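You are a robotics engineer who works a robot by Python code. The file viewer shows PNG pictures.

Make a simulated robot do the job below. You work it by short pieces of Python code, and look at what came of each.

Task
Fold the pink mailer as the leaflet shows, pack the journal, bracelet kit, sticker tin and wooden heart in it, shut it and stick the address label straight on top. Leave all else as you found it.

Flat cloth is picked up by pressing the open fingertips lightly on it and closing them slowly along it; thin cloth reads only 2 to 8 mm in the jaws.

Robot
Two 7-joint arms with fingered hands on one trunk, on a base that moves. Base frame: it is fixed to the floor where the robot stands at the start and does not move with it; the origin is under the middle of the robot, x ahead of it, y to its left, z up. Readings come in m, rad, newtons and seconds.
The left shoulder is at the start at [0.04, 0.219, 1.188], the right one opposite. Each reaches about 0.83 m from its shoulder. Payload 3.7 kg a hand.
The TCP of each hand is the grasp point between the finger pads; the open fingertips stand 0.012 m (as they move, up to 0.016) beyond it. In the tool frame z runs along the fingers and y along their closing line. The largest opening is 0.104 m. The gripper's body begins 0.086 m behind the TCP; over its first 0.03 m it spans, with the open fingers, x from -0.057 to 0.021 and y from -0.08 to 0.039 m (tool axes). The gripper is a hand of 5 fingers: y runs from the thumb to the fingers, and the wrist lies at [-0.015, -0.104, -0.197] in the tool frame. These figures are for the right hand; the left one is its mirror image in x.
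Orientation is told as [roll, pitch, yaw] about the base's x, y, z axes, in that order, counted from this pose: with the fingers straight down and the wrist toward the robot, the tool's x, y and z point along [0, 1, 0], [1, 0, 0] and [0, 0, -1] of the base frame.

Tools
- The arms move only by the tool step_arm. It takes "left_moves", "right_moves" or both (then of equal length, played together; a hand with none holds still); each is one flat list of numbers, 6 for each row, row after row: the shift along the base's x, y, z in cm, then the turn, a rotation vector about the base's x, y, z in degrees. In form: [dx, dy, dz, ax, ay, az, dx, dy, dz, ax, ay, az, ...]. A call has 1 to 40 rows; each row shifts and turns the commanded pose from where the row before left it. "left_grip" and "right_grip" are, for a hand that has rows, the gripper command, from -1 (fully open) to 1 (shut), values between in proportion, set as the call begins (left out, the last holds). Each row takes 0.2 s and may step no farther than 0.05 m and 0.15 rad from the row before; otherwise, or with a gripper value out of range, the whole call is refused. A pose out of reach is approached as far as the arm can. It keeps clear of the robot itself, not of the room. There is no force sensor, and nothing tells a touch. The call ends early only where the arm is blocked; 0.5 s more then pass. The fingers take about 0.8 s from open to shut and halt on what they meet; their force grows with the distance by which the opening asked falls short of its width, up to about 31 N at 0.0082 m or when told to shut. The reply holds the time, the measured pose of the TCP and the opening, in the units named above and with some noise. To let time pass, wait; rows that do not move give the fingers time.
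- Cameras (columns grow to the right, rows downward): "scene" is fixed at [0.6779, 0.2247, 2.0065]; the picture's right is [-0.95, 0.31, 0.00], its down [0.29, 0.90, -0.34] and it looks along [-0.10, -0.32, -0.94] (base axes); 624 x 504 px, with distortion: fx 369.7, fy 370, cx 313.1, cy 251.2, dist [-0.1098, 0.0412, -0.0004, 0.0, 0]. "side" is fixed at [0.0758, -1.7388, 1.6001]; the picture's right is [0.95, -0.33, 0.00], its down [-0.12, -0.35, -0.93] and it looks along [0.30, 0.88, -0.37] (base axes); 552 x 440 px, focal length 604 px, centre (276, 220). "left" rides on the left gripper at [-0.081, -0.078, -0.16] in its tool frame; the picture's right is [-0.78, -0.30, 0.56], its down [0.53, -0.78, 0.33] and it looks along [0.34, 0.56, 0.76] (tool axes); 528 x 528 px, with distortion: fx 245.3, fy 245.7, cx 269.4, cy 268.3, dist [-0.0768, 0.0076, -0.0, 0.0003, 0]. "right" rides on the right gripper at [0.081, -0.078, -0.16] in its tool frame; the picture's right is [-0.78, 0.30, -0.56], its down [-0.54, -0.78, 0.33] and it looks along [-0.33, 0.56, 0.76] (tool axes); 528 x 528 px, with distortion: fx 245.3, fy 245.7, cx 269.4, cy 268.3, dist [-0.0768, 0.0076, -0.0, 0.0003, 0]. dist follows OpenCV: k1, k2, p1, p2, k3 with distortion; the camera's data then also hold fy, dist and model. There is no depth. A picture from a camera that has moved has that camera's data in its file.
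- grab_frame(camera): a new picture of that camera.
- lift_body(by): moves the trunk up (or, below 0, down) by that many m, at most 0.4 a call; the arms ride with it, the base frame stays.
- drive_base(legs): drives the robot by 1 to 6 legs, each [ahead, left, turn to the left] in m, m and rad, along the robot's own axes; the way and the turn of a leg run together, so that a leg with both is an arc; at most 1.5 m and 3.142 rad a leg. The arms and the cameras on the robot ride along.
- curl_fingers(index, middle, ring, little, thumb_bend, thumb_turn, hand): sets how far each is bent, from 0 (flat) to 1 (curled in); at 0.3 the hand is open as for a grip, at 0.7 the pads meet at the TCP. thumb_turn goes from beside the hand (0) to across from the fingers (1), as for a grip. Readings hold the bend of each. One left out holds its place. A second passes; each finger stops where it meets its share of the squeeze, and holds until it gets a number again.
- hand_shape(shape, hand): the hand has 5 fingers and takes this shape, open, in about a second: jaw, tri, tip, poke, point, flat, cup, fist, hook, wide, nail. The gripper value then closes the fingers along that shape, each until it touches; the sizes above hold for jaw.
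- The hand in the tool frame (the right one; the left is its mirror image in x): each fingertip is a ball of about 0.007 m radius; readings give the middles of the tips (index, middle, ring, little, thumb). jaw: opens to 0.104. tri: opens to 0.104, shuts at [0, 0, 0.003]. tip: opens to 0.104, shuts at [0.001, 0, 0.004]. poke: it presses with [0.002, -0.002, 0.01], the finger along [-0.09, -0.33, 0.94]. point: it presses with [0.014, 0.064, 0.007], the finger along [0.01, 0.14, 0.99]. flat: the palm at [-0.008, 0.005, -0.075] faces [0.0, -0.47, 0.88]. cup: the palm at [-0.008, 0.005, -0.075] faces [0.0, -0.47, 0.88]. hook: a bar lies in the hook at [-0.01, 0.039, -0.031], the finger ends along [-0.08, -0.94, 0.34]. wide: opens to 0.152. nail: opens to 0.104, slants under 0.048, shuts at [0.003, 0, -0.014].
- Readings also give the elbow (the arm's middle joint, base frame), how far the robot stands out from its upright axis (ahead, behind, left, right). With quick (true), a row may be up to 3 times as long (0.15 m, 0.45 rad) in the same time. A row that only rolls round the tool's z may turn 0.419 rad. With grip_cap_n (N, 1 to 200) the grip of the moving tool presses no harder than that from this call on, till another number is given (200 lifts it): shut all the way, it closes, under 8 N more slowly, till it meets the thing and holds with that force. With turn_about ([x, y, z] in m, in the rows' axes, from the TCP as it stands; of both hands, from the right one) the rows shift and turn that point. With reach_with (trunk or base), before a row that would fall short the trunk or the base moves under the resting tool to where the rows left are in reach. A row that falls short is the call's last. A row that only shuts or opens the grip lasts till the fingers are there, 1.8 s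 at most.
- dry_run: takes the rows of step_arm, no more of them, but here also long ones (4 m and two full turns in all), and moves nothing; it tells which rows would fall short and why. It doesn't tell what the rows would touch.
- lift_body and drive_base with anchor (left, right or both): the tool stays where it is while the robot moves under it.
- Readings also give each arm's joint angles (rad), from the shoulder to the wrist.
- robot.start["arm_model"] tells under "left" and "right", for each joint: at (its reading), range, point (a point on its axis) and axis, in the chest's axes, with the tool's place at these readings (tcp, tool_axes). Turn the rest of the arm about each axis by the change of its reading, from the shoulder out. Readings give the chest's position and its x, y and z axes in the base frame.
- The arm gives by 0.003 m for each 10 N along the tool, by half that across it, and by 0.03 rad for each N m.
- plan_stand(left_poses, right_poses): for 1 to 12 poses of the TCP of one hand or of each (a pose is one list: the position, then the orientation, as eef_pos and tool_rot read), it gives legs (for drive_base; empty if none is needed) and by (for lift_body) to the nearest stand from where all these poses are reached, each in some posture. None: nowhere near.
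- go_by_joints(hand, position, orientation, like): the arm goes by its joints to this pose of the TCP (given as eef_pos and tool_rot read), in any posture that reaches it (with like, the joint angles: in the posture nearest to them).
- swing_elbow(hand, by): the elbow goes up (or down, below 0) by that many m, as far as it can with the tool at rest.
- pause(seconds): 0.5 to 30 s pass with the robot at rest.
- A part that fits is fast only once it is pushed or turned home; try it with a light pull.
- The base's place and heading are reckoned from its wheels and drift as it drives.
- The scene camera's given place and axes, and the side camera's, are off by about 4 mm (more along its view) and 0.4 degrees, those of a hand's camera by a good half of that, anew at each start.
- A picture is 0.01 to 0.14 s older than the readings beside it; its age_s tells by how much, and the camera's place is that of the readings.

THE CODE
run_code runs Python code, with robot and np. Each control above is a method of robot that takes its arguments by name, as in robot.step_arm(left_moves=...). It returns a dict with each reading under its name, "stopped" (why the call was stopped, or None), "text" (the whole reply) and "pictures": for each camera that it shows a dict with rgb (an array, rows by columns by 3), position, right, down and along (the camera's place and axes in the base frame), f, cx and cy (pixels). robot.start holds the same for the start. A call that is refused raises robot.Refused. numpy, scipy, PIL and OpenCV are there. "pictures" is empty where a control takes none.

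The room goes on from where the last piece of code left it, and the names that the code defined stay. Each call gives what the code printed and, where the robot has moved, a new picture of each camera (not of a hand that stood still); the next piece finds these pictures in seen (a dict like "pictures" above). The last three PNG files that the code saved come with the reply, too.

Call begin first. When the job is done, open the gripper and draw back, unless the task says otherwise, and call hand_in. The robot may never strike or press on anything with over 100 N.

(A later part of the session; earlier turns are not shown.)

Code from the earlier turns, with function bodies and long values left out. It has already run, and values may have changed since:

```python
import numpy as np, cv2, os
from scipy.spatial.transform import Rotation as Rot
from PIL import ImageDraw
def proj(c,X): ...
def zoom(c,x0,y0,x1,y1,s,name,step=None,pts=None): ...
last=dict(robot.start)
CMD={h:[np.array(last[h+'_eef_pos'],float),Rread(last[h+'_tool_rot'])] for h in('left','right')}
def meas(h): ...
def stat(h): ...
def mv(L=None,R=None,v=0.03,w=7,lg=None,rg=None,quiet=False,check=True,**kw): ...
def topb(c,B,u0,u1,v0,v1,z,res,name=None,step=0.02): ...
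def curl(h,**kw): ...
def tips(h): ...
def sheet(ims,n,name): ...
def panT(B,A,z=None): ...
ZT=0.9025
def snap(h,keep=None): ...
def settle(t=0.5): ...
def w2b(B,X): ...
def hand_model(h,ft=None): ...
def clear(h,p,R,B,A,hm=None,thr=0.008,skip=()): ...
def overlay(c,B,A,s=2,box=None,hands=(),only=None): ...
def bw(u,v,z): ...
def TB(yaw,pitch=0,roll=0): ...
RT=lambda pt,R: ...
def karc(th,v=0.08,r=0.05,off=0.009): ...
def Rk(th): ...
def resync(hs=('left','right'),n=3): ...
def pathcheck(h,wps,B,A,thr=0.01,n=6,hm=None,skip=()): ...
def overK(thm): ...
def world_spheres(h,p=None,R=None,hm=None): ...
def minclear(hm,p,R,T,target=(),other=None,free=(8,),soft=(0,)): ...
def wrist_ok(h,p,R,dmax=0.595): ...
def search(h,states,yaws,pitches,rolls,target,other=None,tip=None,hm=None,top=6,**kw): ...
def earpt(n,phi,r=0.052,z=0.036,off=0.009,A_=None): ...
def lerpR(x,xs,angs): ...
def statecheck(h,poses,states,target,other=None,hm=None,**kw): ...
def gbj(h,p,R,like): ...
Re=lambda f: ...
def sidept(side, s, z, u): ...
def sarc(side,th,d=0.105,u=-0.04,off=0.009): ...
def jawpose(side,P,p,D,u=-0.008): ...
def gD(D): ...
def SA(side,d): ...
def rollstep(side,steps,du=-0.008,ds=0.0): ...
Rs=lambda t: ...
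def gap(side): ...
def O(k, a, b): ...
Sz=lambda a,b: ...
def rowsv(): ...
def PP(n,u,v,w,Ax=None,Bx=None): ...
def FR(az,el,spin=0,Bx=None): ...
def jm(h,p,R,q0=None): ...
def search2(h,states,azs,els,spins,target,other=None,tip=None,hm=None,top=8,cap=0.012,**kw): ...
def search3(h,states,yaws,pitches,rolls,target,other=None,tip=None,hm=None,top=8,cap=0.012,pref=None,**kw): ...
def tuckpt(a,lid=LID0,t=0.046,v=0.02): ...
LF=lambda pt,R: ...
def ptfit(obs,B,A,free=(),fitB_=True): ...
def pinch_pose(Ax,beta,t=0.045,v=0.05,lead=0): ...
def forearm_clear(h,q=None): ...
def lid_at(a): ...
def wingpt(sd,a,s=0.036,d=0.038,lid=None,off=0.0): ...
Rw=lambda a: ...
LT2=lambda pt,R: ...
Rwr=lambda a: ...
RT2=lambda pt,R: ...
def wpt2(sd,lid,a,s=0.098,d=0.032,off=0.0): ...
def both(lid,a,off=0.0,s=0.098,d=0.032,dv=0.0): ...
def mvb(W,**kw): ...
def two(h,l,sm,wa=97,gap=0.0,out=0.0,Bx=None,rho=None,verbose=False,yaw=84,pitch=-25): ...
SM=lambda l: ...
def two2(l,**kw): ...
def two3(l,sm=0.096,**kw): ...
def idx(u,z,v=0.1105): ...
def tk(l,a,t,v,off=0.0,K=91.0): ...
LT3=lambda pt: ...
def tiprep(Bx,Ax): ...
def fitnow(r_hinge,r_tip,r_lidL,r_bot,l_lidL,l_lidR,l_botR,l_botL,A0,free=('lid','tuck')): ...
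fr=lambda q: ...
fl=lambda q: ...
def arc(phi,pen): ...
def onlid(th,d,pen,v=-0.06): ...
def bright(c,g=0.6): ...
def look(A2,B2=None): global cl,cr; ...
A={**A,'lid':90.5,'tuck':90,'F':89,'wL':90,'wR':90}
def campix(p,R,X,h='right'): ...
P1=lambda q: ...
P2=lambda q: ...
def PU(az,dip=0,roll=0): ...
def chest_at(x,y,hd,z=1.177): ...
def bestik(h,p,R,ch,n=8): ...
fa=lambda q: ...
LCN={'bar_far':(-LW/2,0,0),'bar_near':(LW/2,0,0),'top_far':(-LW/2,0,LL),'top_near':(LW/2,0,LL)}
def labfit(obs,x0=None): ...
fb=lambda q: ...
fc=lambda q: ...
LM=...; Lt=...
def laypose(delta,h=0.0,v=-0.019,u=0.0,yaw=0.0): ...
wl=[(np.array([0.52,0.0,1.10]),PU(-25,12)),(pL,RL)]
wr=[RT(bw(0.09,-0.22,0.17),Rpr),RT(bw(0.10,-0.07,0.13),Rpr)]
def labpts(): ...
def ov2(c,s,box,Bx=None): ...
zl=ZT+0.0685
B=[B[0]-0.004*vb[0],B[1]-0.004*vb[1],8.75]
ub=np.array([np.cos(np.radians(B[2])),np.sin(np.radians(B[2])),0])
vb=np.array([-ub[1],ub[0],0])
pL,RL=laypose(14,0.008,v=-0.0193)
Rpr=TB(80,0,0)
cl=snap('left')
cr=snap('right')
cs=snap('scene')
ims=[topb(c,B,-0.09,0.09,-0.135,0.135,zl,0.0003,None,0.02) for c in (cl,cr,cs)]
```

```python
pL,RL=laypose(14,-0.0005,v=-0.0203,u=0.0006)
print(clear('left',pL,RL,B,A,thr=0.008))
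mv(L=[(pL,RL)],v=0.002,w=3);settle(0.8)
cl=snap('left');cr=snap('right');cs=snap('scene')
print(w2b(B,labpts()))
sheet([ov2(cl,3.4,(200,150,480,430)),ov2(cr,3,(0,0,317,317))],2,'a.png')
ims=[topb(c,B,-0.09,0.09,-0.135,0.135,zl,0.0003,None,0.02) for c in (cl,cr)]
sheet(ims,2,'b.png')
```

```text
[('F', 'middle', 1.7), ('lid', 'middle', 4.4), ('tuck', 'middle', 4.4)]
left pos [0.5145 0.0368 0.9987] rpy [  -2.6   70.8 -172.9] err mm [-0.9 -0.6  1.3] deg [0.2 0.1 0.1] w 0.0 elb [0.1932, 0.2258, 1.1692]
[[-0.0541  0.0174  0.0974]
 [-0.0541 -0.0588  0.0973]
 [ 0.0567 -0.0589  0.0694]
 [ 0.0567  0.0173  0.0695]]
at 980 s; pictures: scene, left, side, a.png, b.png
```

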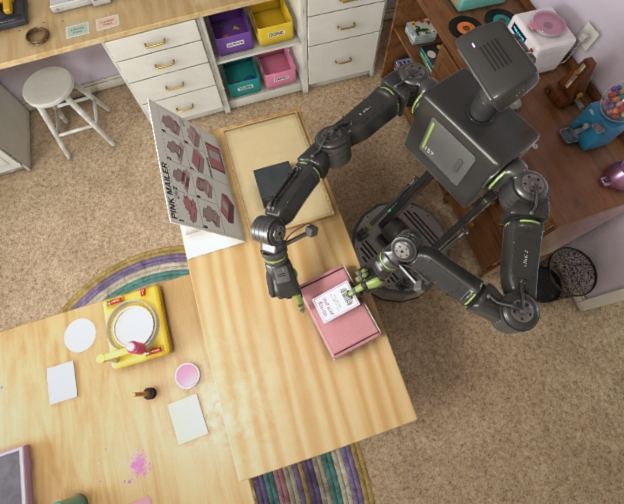

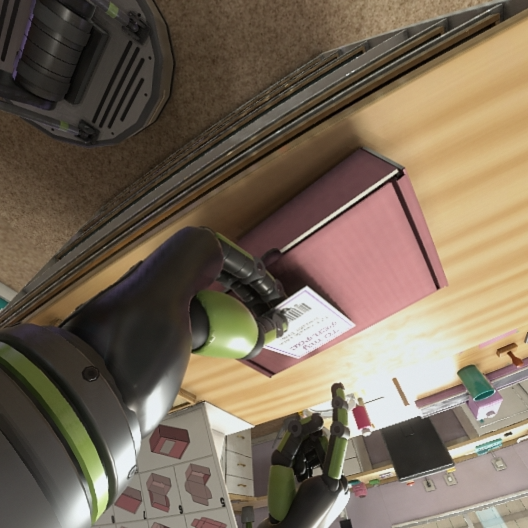

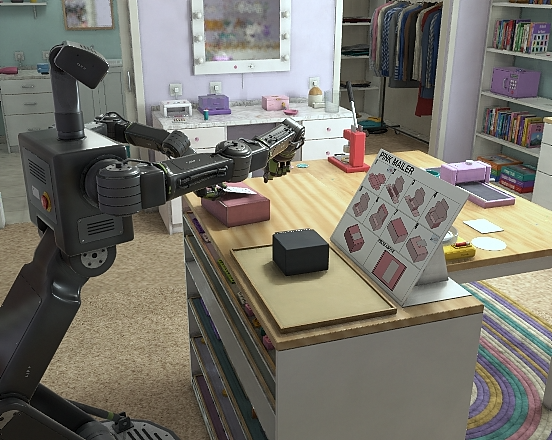

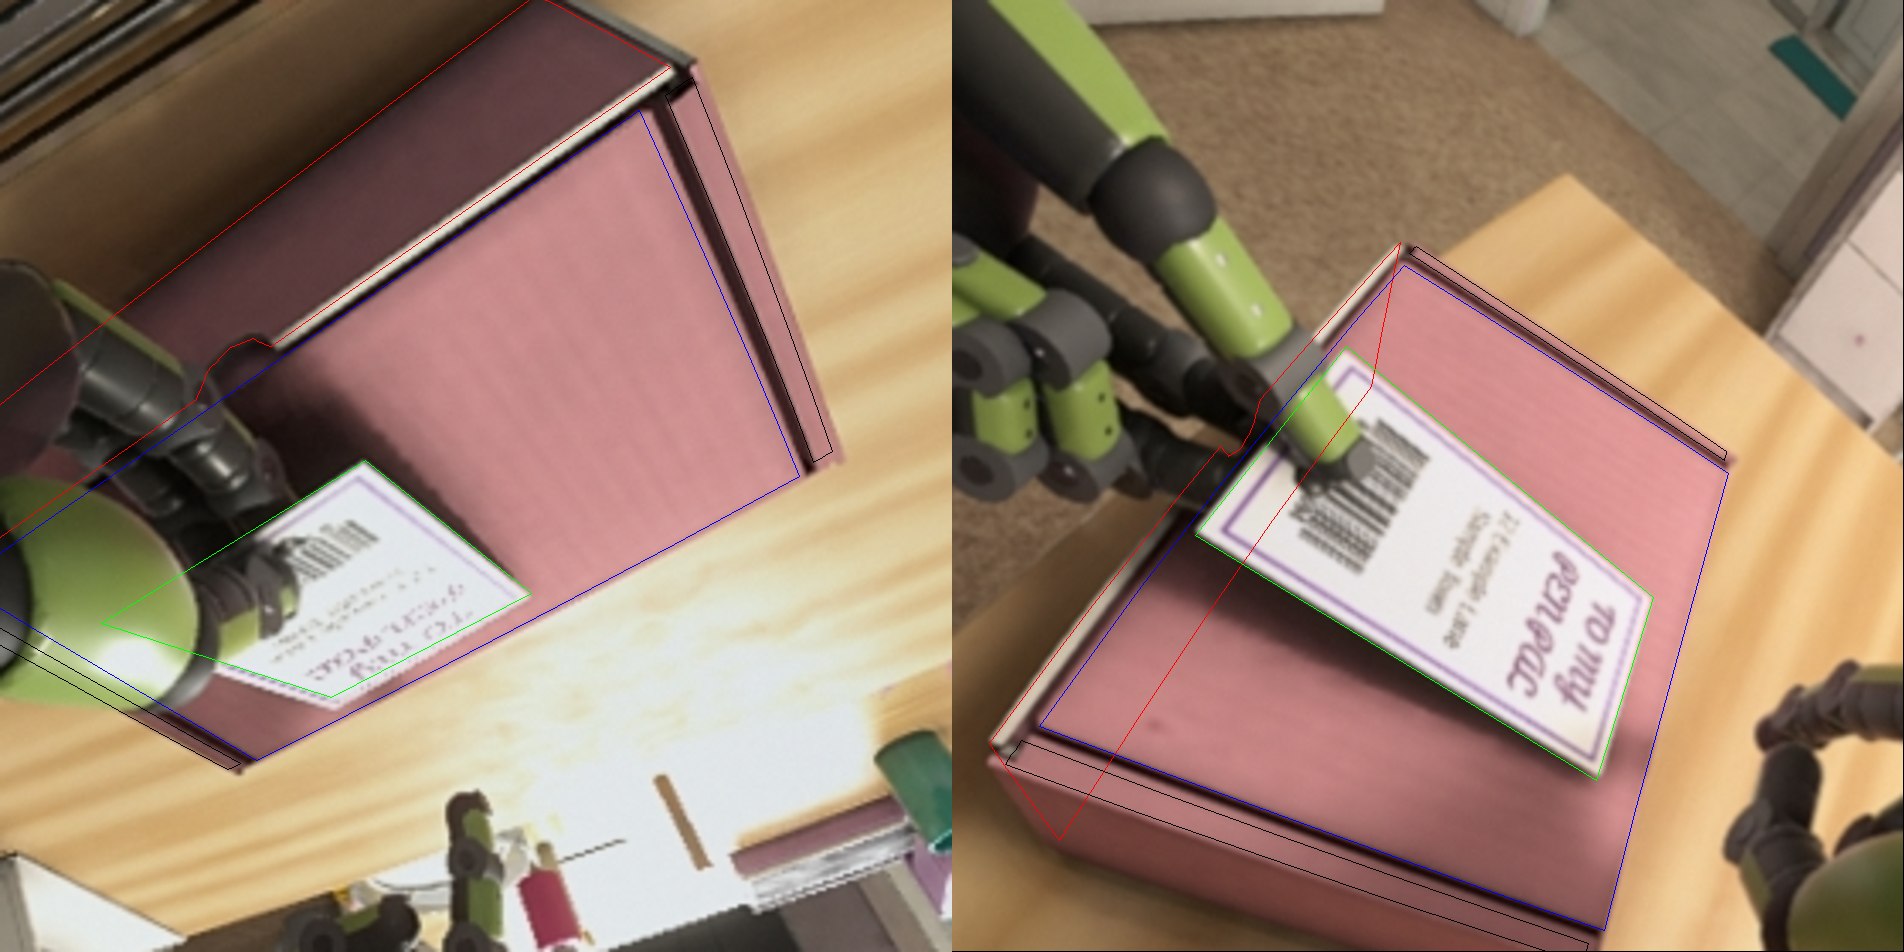

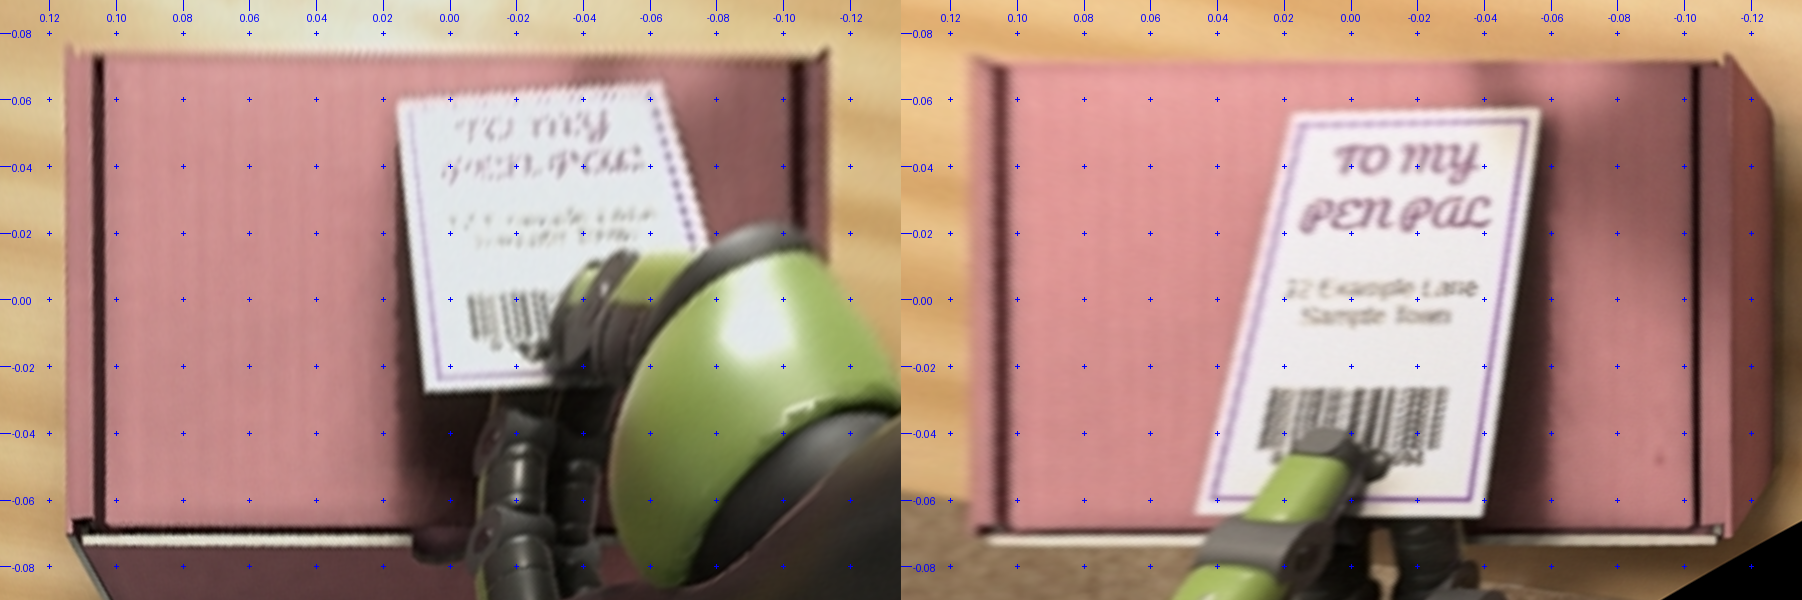

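```python
print(last['left_fingertips'],last['left_bend']);settle(0.5);print(last['left_fingertips']);stat('left')
cl=snap('left');cr=snap('right')
zoom(cl,220,230,400,410,5,'a.png',20);zoom(cr,60,95,260,285,5,'b.png',20)
```

```text
[[-0.0081, 0.0057, 0.0035], [0.0098, 0.0055, 0.0029], [0.0253, -0.0037, -0.0662], [0.0364, -0.0059, -0.0711], [0.001, -0.005, 0.0032]] [0.7, 0.71, 1.0, 1.0, 0.7, 1.0]
[[-0.0081, 0.0057, 0.0035], [0.0098, 0.0055, 0.0029], [0.0253, -0.0037, -0.0662], [0.0364, -0.0059, -0.0711], [0.001, -0.005, 0.0032]]
left pos [0.5145 0.0368 0.9986] rpy [  -2.4   70.6 -172.8] err mm [-0.9 -0.6  1.2] deg [ 0.1  0.2 -0. ] w 0.0 elb [0.1947, 0.2305, 1.1679]
at 981 s; pictures: scene, side, a.png, b.png
```

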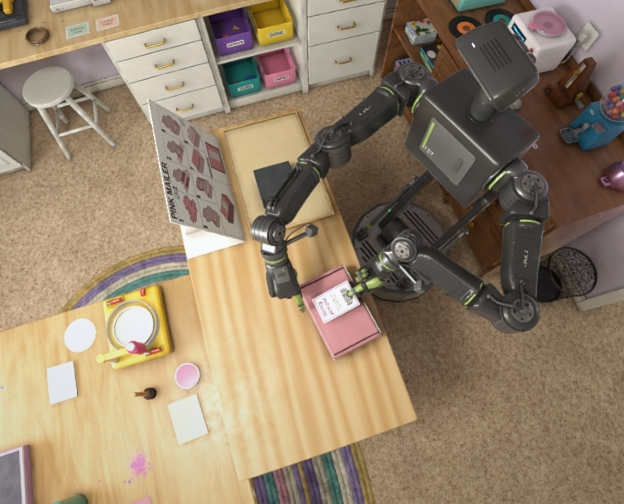

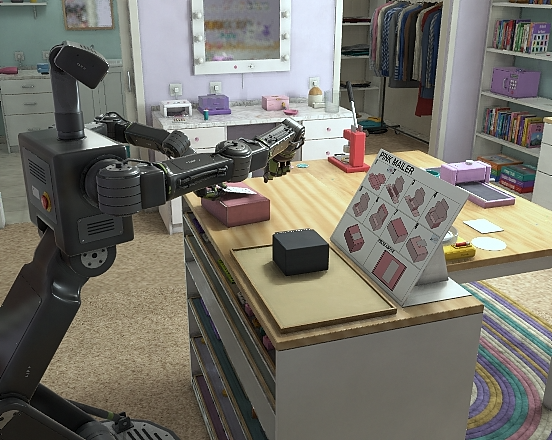

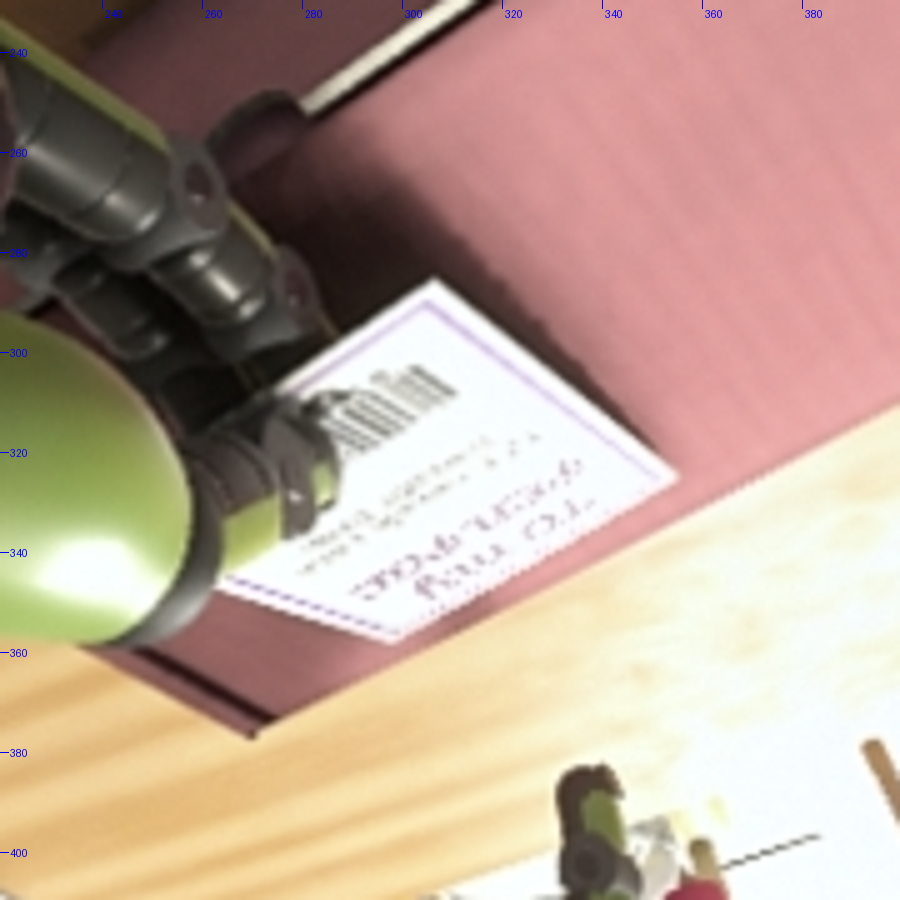

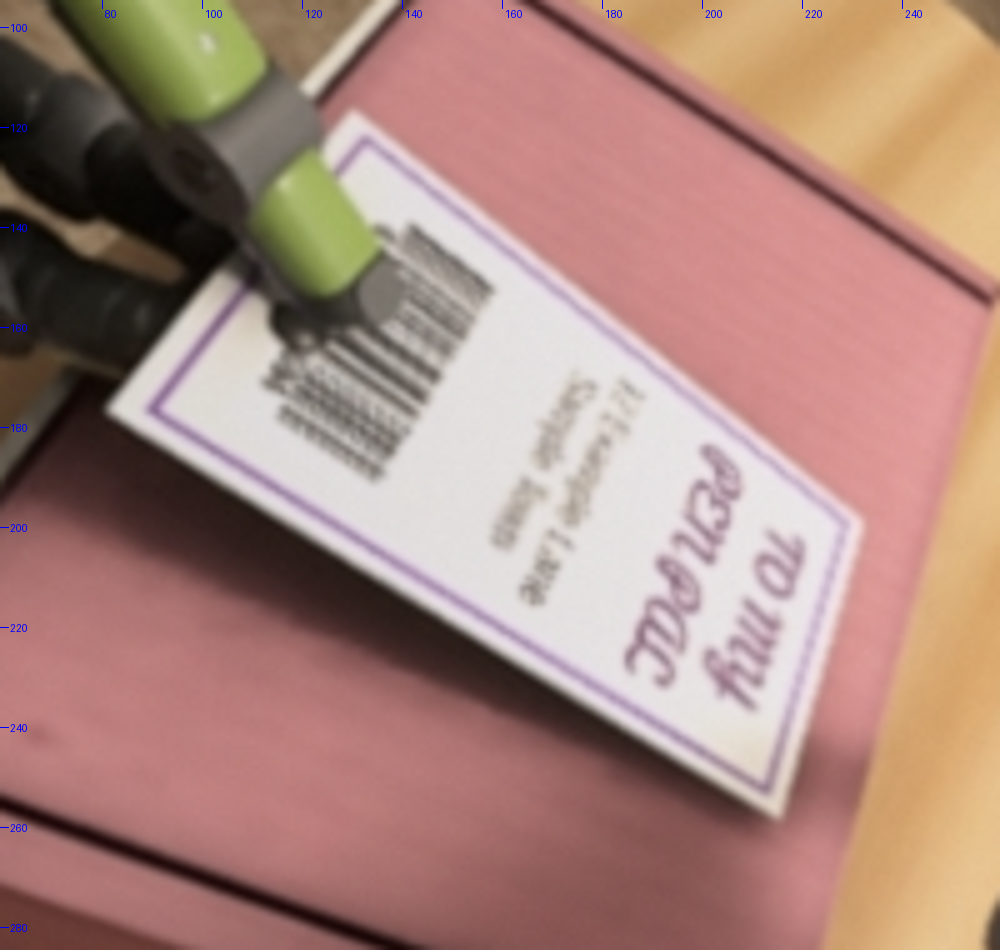

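```python
pL,RL=laypose(15.5,-0.0008,v=-0.0186,u=0.001)
mv(L=[(pL,RL)],v=0.002,w=1);settle(0.5)
wr=[RT(bw(0.049,-0.0185,0.10),Rpr),RT(bw(0.049,-0.0185,0.086),Rpr)]
oth=world_spheres('left');print([minclear(hand_model('right'),p,R,panT(B,A,ZT-0.0012),('lid',),oth) for p,R in wr])
mv(R=wr,v=0.008);settle(0.6)
cl=snap('left');cr=snap('right');print(last['left_fingertips'],w2b(B,tips('right')[0]));print(w2b(B,labpts()))
sheet([ov2(cl,3.4,(200,150,480,430)),ov2(cr,3.4,(70,80,350,360))],2,'a.png')
ims=[topb(c,B,-0.09,0.09,-0.135,0.135,zl,0.0003,None,0.02) for c in (cl,cr)]
sheet(ims,2,'b.png')
```

```text
left pos [0.5154 0.0393 0.9989] rpy [  -1.4   69.3 -172.1] err mm [-0.8  0.1 -0.9] deg [-0.2 -0.  -0.3] w 0.0 elb [0.1936, 0.2277, 1.171]
[(np.float64(0.031031410679382587), 'K:itip'), (np.float64(0.020488487892644642), 'K:itip')]
right pos [ 0.6222 -0.0104  0.9883] rpy [ 0.1  0.3 88.4] err mm [ 1.9 -0.4 -0.2] deg [-0.3  0.1 -0.4] w 0.096 elb [0.4732, -0.3619, 1.1718]
[[-0.0081, 0.0057, 0.0035], [0.0086, 0.006, 0.0036], [0.0253, -0.0037, -0.0662], [0.0364, -0.0059, -0.0711], [0.001, -0.005, 0.0032]] [[ 0.0514 -0.0182  0.0854]]
[[-0.0524  0.0196  0.0983]
 [-0.0527 -0.0566  0.0982]
 [ 0.0574 -0.0571  0.0676]
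 [ 0.0578  0.0191  0.0678]]
at 985 s; pictures: scene, right, side, a.png, b.png
```

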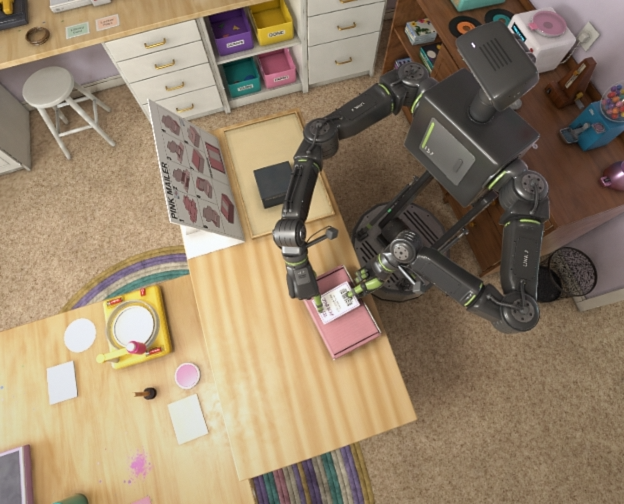

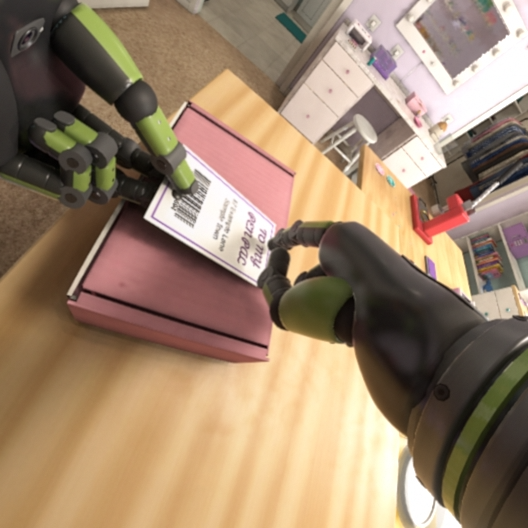

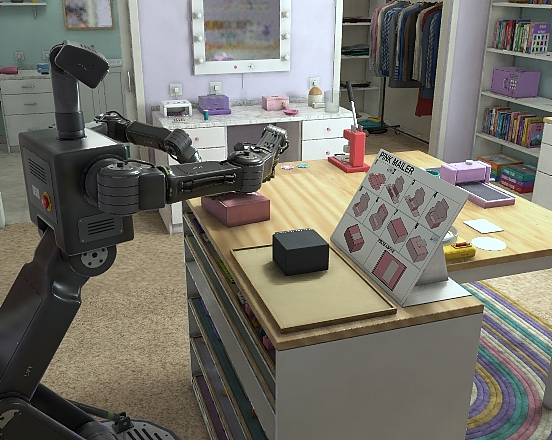

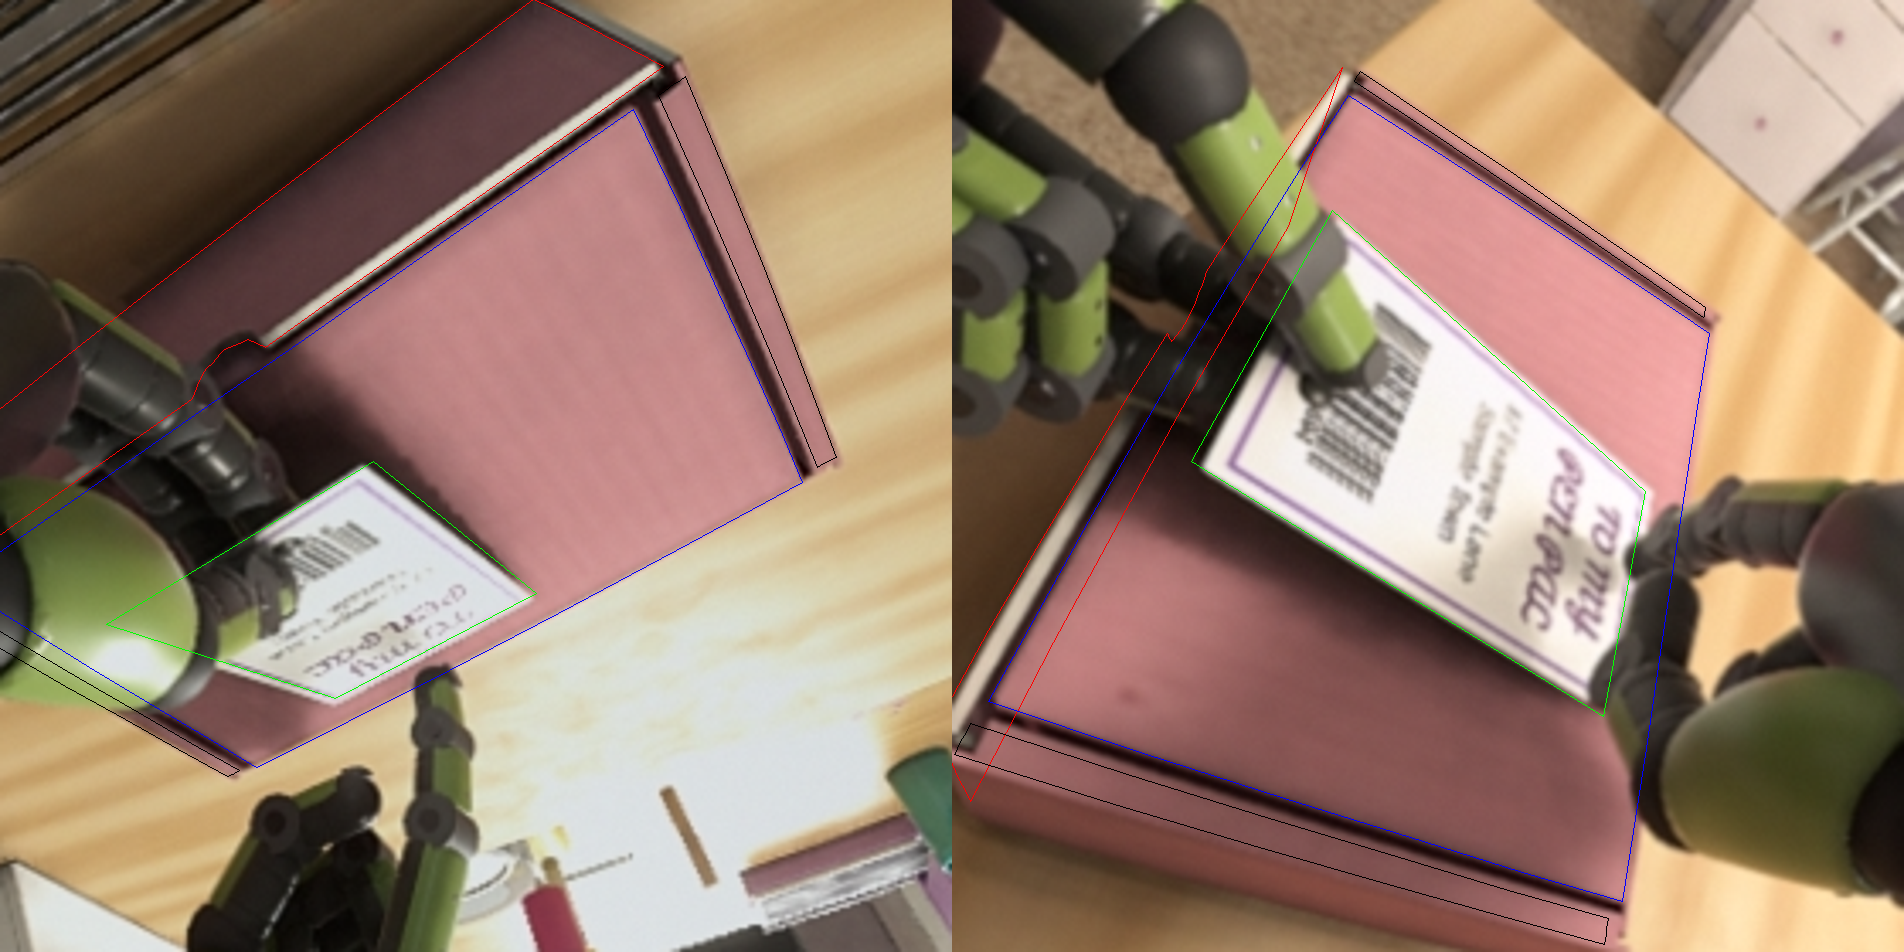

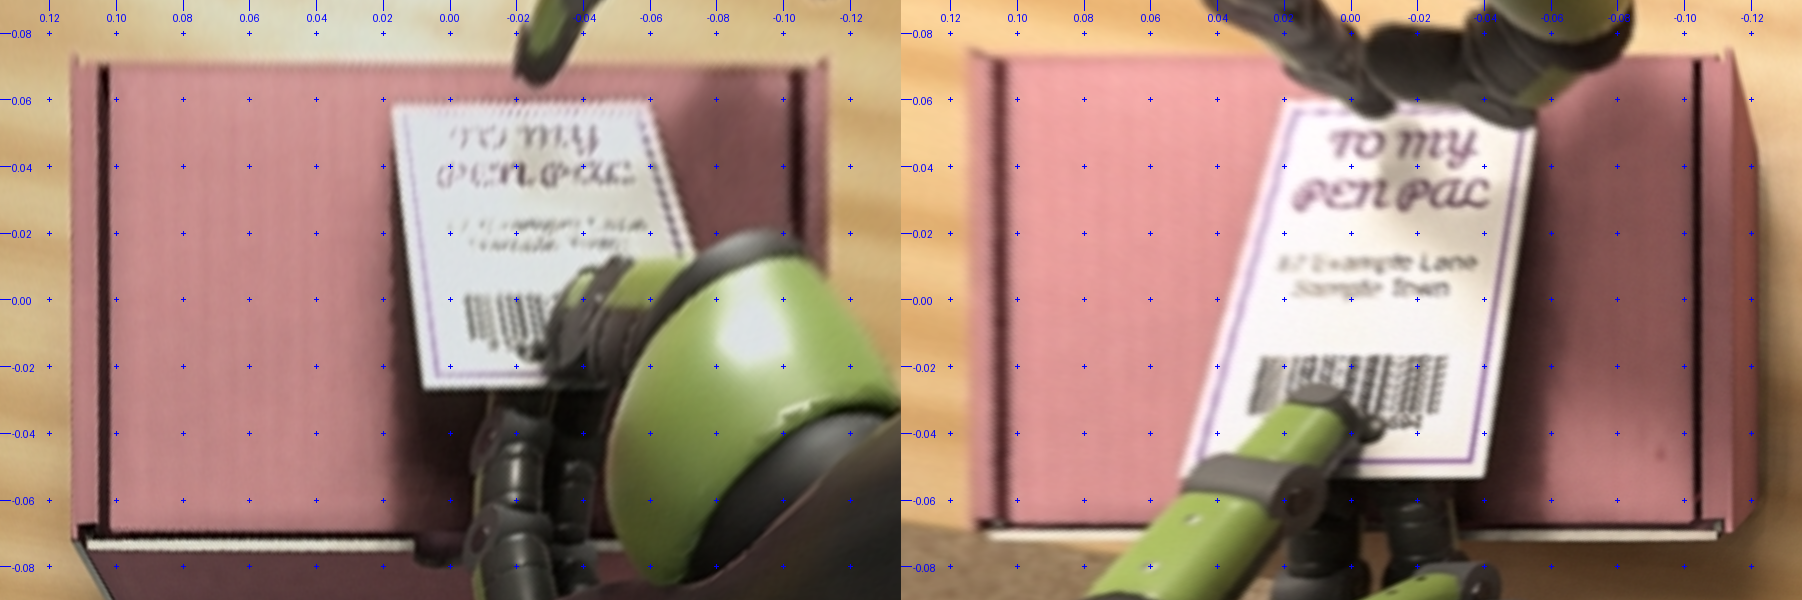

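```python
mv(R=[RT(bw(0.046,-0.0185,0.080),Rpr),RT(bw(0.046,-0.0185,0.0745),Rpr)],v=0.002);settle(0.6)
print(w2b(B,tips('right')[0]),last['right_fingertips'][0],last['left_fingertips'])
c0=snap('left')
r=curl('left',thumb_bend=0.55);print(last['left_fingertips'])
cl=snap('left');cr=snap('right')
sheet([ov2(c0,3.4,(200,150,480,430)),ov2(cl,3.4,(200,150,480,430))],2,'a.png')
ims=[topb(c,B,-0.09,0.09,-0.135,0.135,zl,0.0003,None,0.02) for c in (cl,cr)]
sheet(ims,2,'b.png')
```

```text
right pos [ 0.6192 -0.0112  0.9786] rpy [ 0.1 -0.3 88.8] err mm [ 1.9 -0.8  1.6] deg [0.3 0.1 0. ] w 0.0 elb [0.4706, -0.3685, 1.1716]
[[ 0.0493 -0.0191  0.0765]] [0.0125, 0.0628, 0.0] [[-0.0083, 0.0064, 0.0036], [0.0095, 0.0048, 0.004], [0.0253, -0.0037, -0.0662], [0.0364, -0.0059, -0.0711], [0.001, -0.005, 0.0032]]
[[-0.0083, 0.0064, 0.0036], [0.0095, 0.0048, 0.004], [0.0253, -0.0037, -0.0662], [0.0366, -0.0049, -0.0699], [0.0026, -0.025, 0.0048]]
at 989 s; pictures: scene, right, left, side, a.png, b.png
```

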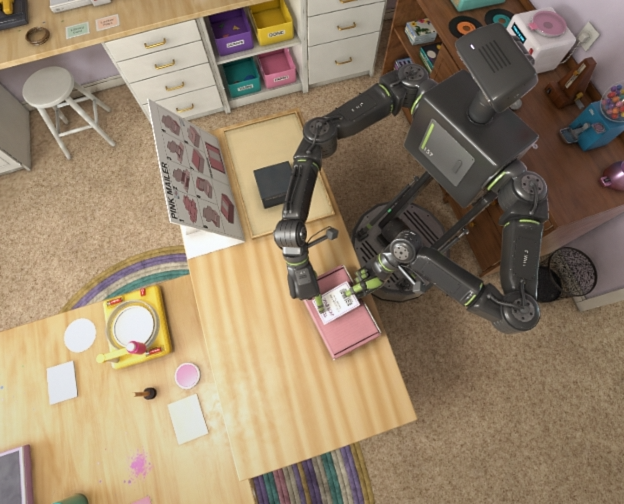

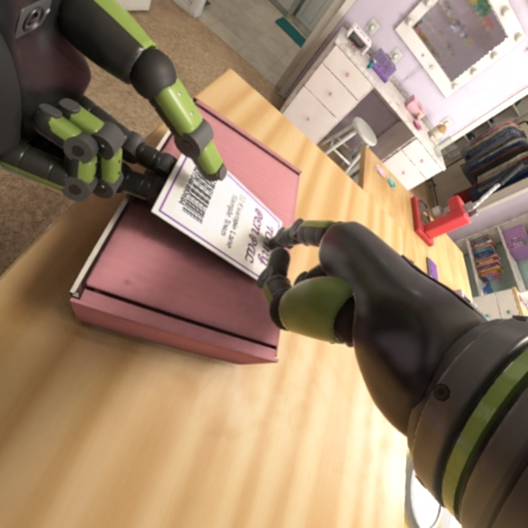

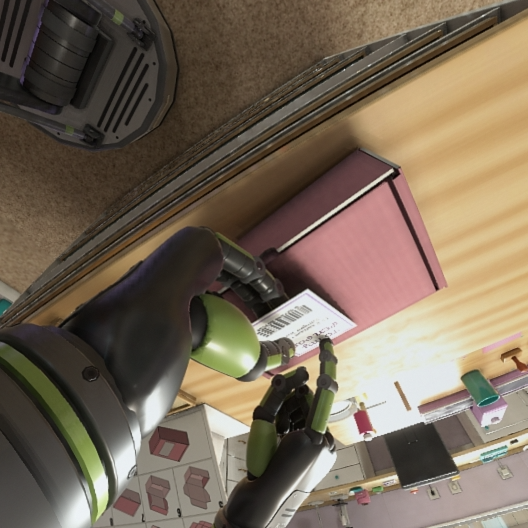

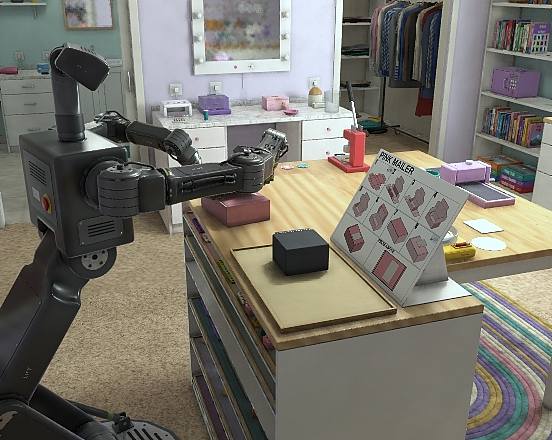

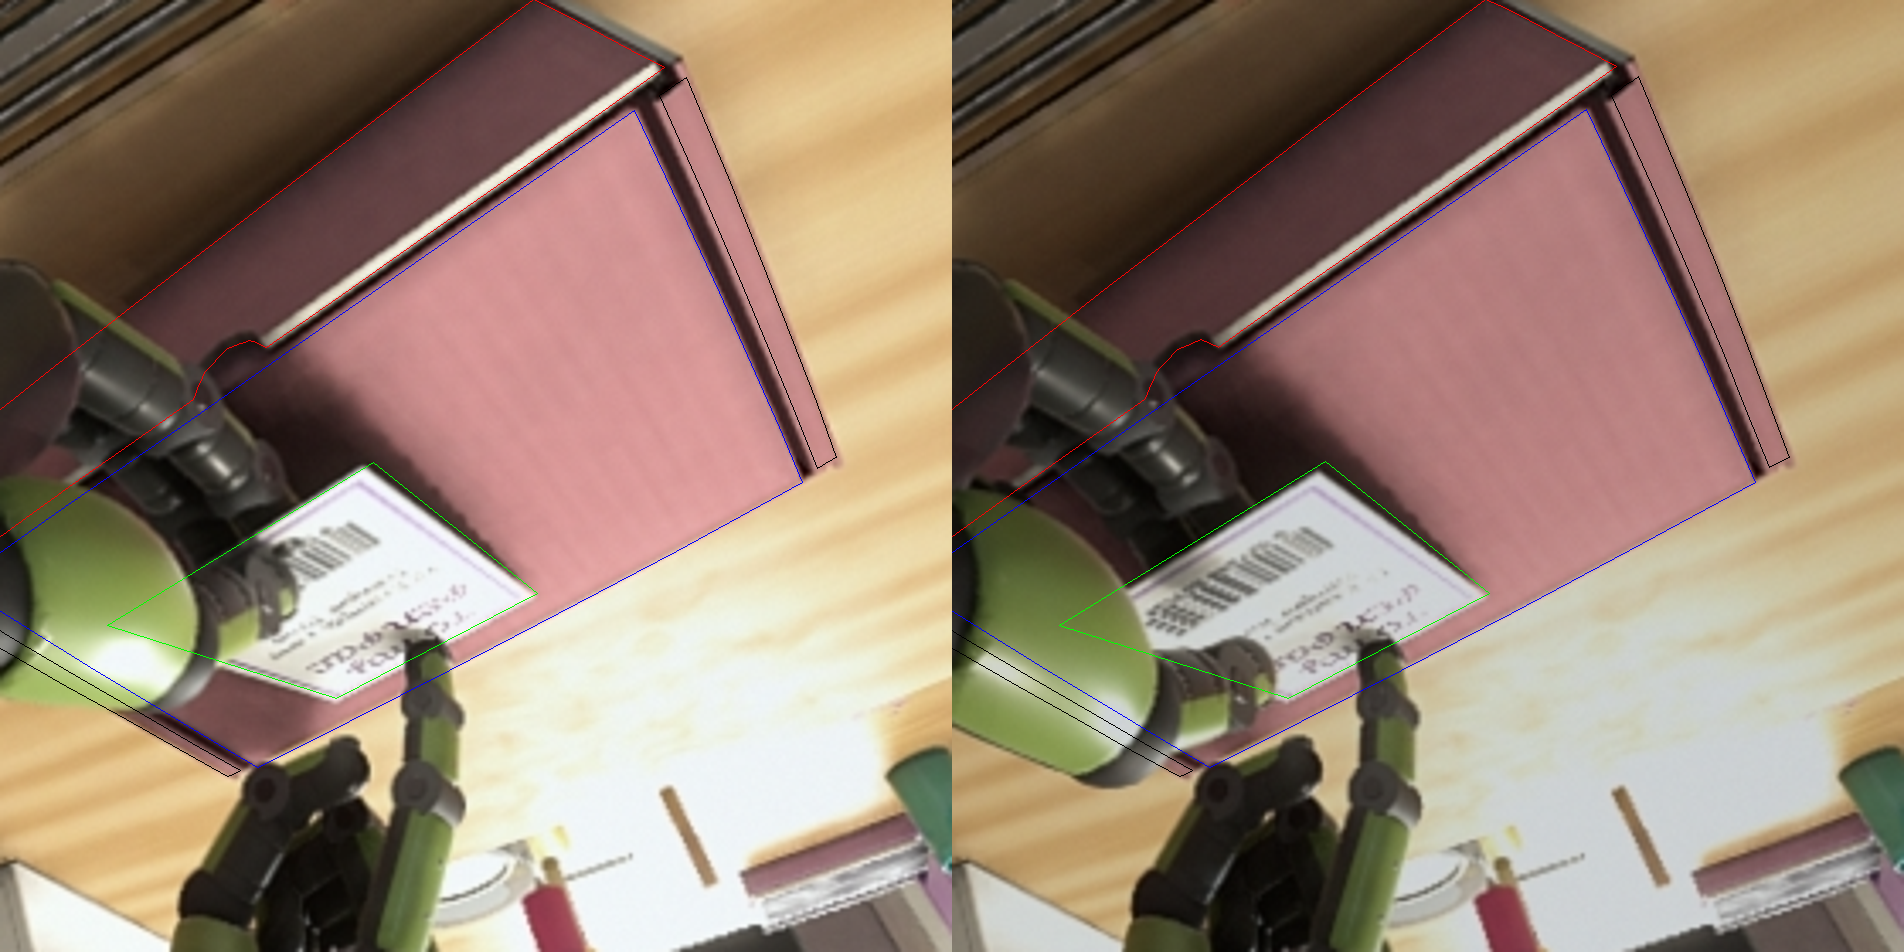

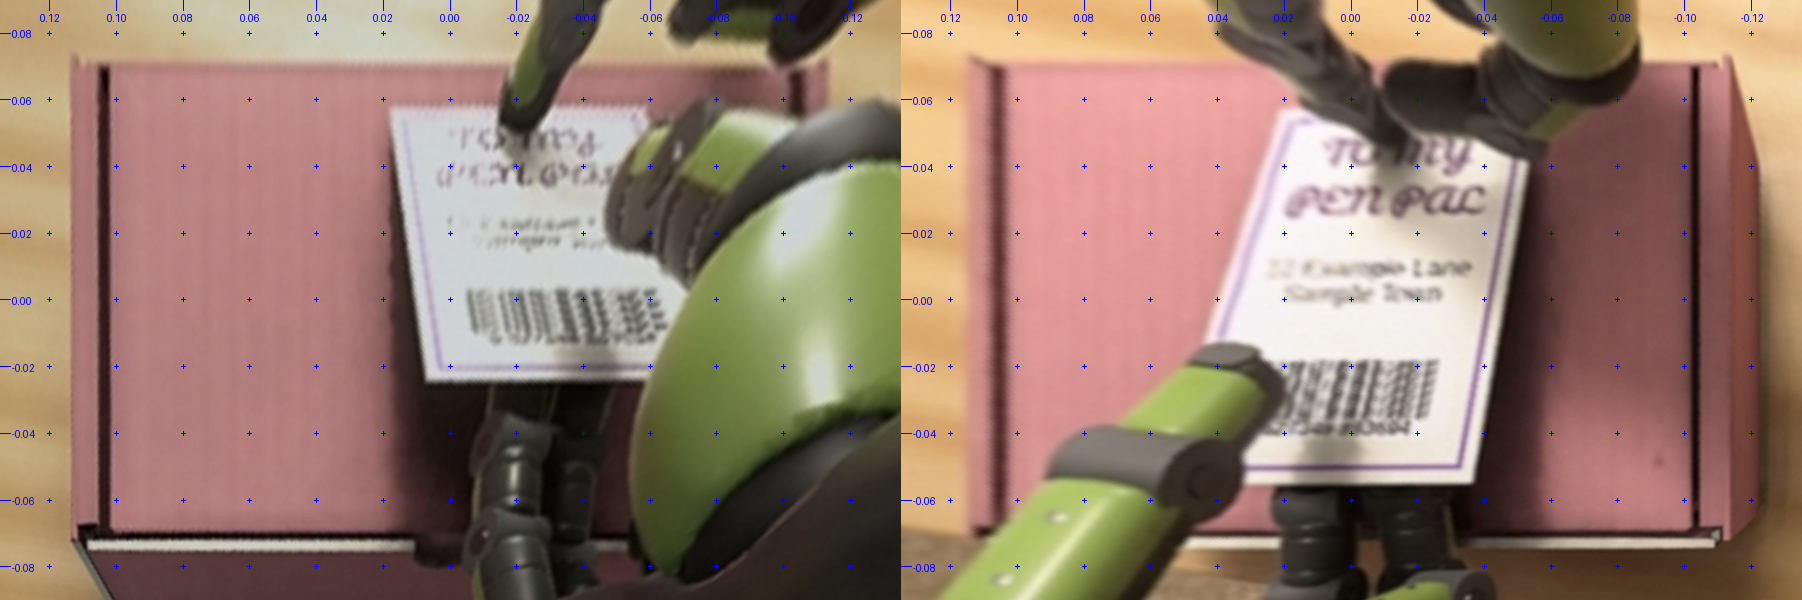

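```python
p,R=CMD['left']
wl=[(p-0.012*ub+[0,0,-0.001],R),(p-0.022*ub+[0,0,-0.007],R),(p-0.036*ub+[0,0,-0.011],R)]
pathcheck('left',wl,B,A,0.008)
mv(L=wl,v=0.0015);settle(0.8)
cl=snap('left');cr=snap('right');cs=snap('scene')
ims=[topb(c,B,-0.09,0.09,-0.135,0.135,zl,0.0003,None,0.02) for c in (cl,cr)]
sheet(ims,2,'b.png');print(w2b(B,tips('right')[0]));stat('right')
```

```text
left near: {(0, 'F', 'middle'): 5.7, (1, 'F', 'middle'): 2.9, (1, 'lid', 'middle'): 6.0, (1, 'tuck', 'middle'): 6.0, (1, 'F', 'index'): 7.9, (2, 'F', 'index'): 5.8, (2, 'F', 'middle'): 2.7, (2, 'F', 'itip'): 4.4, (2, 'lid', 'middle'): 6.7, (2, 'tuck', 'middle'): 6.7, (2, 'F', 'mtip'): 5.1, (2, 'lid', 'itip'): 7.3, (2, 'tuck', 'itip'): 7.3}
left pos [0.4792 0.0345 0.9866] rpy [  -2.2   69.3 -172.8] err mm [-1.5  0.7 -2.2] deg [ 0.1  0.  -0.2] w 0.0202 elb [0.1751, 0.2397, 1.163]
[[ 0.0465 -0.0162  0.0753]]
right pos [ 0.6176 -0.0099  0.978 ] rpy [ 0.   0.1 88.9] err mm [0.3 0.5 1. ] deg [-0.1  0.   0.1] w 0.0003 elb [0.4715, -0.3645, 1.1704]
at 995 s; pictures: scene, right, left, side, b.png
```

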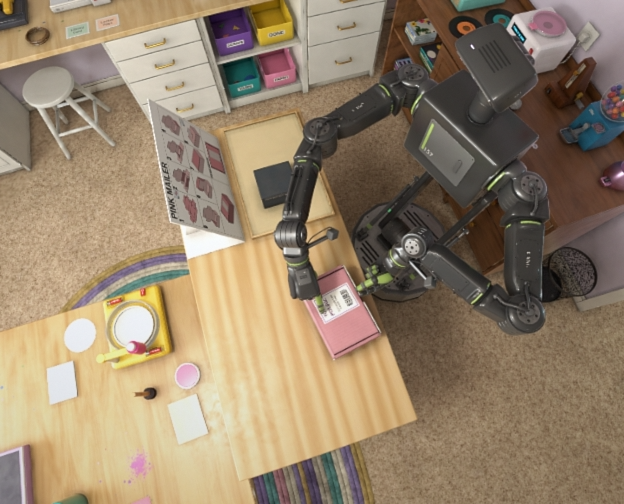

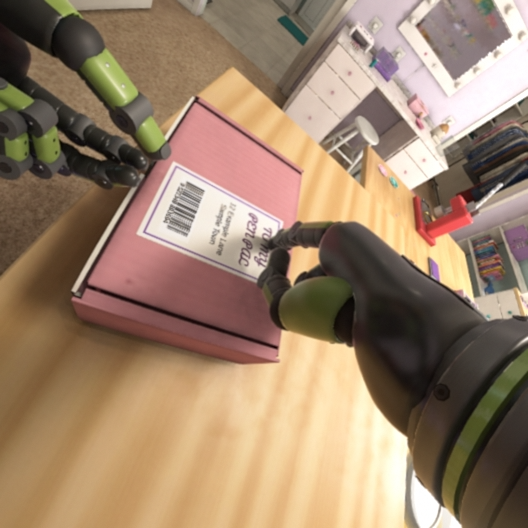

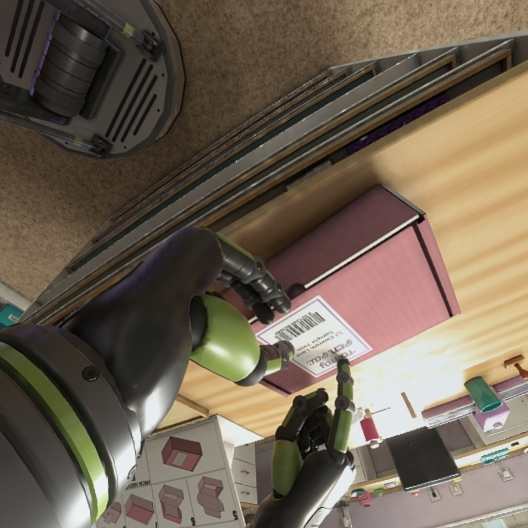

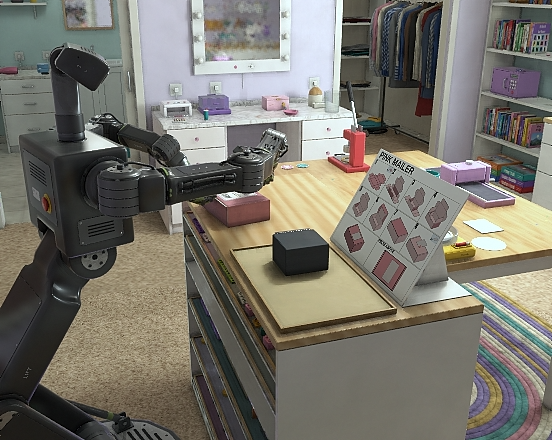

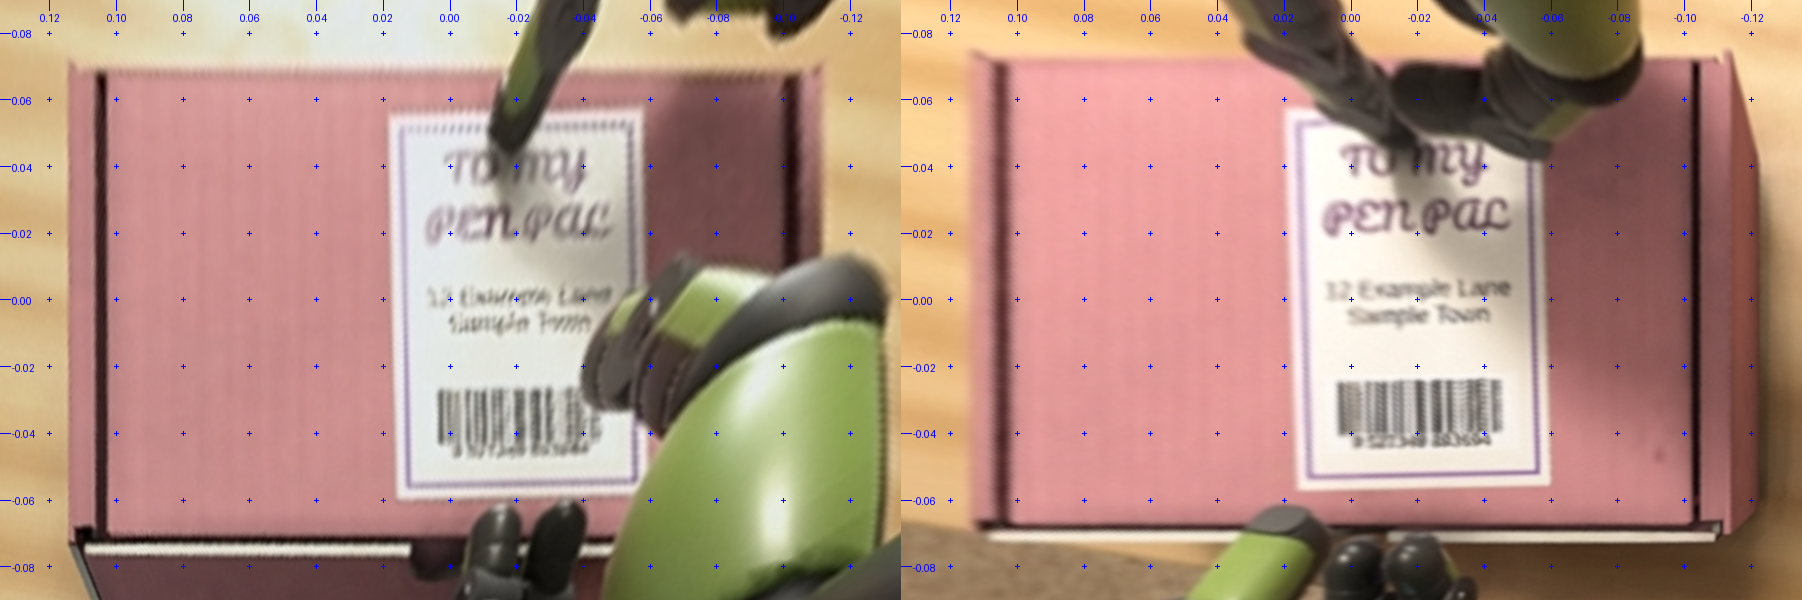

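```python
p,R=CMD['left']
mv(L=[(p-0.02*ub+[0,0,0.01],R),(p-0.03*ub+0.05*vb+[0,0,0.05],PU(B[2]-15,20))],v=0.012,w=4)
def press(u,v,z,hold=1.0):
    mv(R=[RT(bw(u,v,0.083),Rpr)],v=0.012,quiet=True);mv(R=[RT(bw(u,v,0.078),Rpr),RT(bw(u,v,z),Rpr)],v=0.002,quiet=True);settle(hold)
    p,R=meas('right');print((u,v),'tip',w2b(B,tips('right')[0]).round(4),'err',((p-CMD['right'][0])*1000).round(1),np.degrees(Rot.from_matrix(R@CMD['right'][1].T).as_rotvec()).round(1),last['right_bend'][0])
    mv(R=[RT(bw(u,v,0.083),Rpr)],v=0.004,quiet=True)
mv(R=[RT(bw(0.046,-0.0185,0.070),Rpr)],v=0.002);settle(1.0);stat('right');print(w2b(B,tips('right')[0]))
mv(R=[RT(bw(0.046,-0.0185,0.083),Rpr)],v=0.004,quiet=True)
press(0.02,-0.02,0.070);press(0.0,-0.02,0.070,1.5)
cl=snap('left');cr=snap('right')
ims=[topb(c,B,-0.09,0.09,-0.135,0.135,zl,0.0003,None,0.02) for c in (cl,cr)]
sheet(ims,2,'b.png')
```

```text
left pos [0.4429 0.0782 1.0384] rpy [ -0.6  69.9 173.5] err mm [-0.5 -0.4 -0.4] deg [0.2 0.1 0.3] w 0.0202 elb [0.0722, 0.2717, 1.1864]
right pos [ 0.6174 -0.0109  0.9772] rpy [ 0.1 -0.3 89. ] err mm [ 0.1 -0.5  4.7] deg [0.3 0.1 0.2] w 0.0003 elb [0.4735, -0.3662, 1.1715]
right pos [ 0.6188 -0.0089  0.9769] rpy [ 0.2 -0.4 88.9] err mm [1.5 1.5 4.4] deg [0.4 0.2 0.2] w 0.096 elb [0.4733, -0.3646, 1.1692]
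[[ 0.0476 -0.0175  0.0764]]
(0.02, -0.02) tip [[ 0.02   -0.0173  0.0737]] err [0.1 0.5 3.3] [0.3 0.2 0.2] 0.27
(0.0, -0.02) tip [[-0.0004 -0.0202  0.0727]] err [-0.5 -1.2  1.6] [0.2 0.1 0.1] 0.29
at 1010 s; pictures: scene, right, left, side, b.png
```

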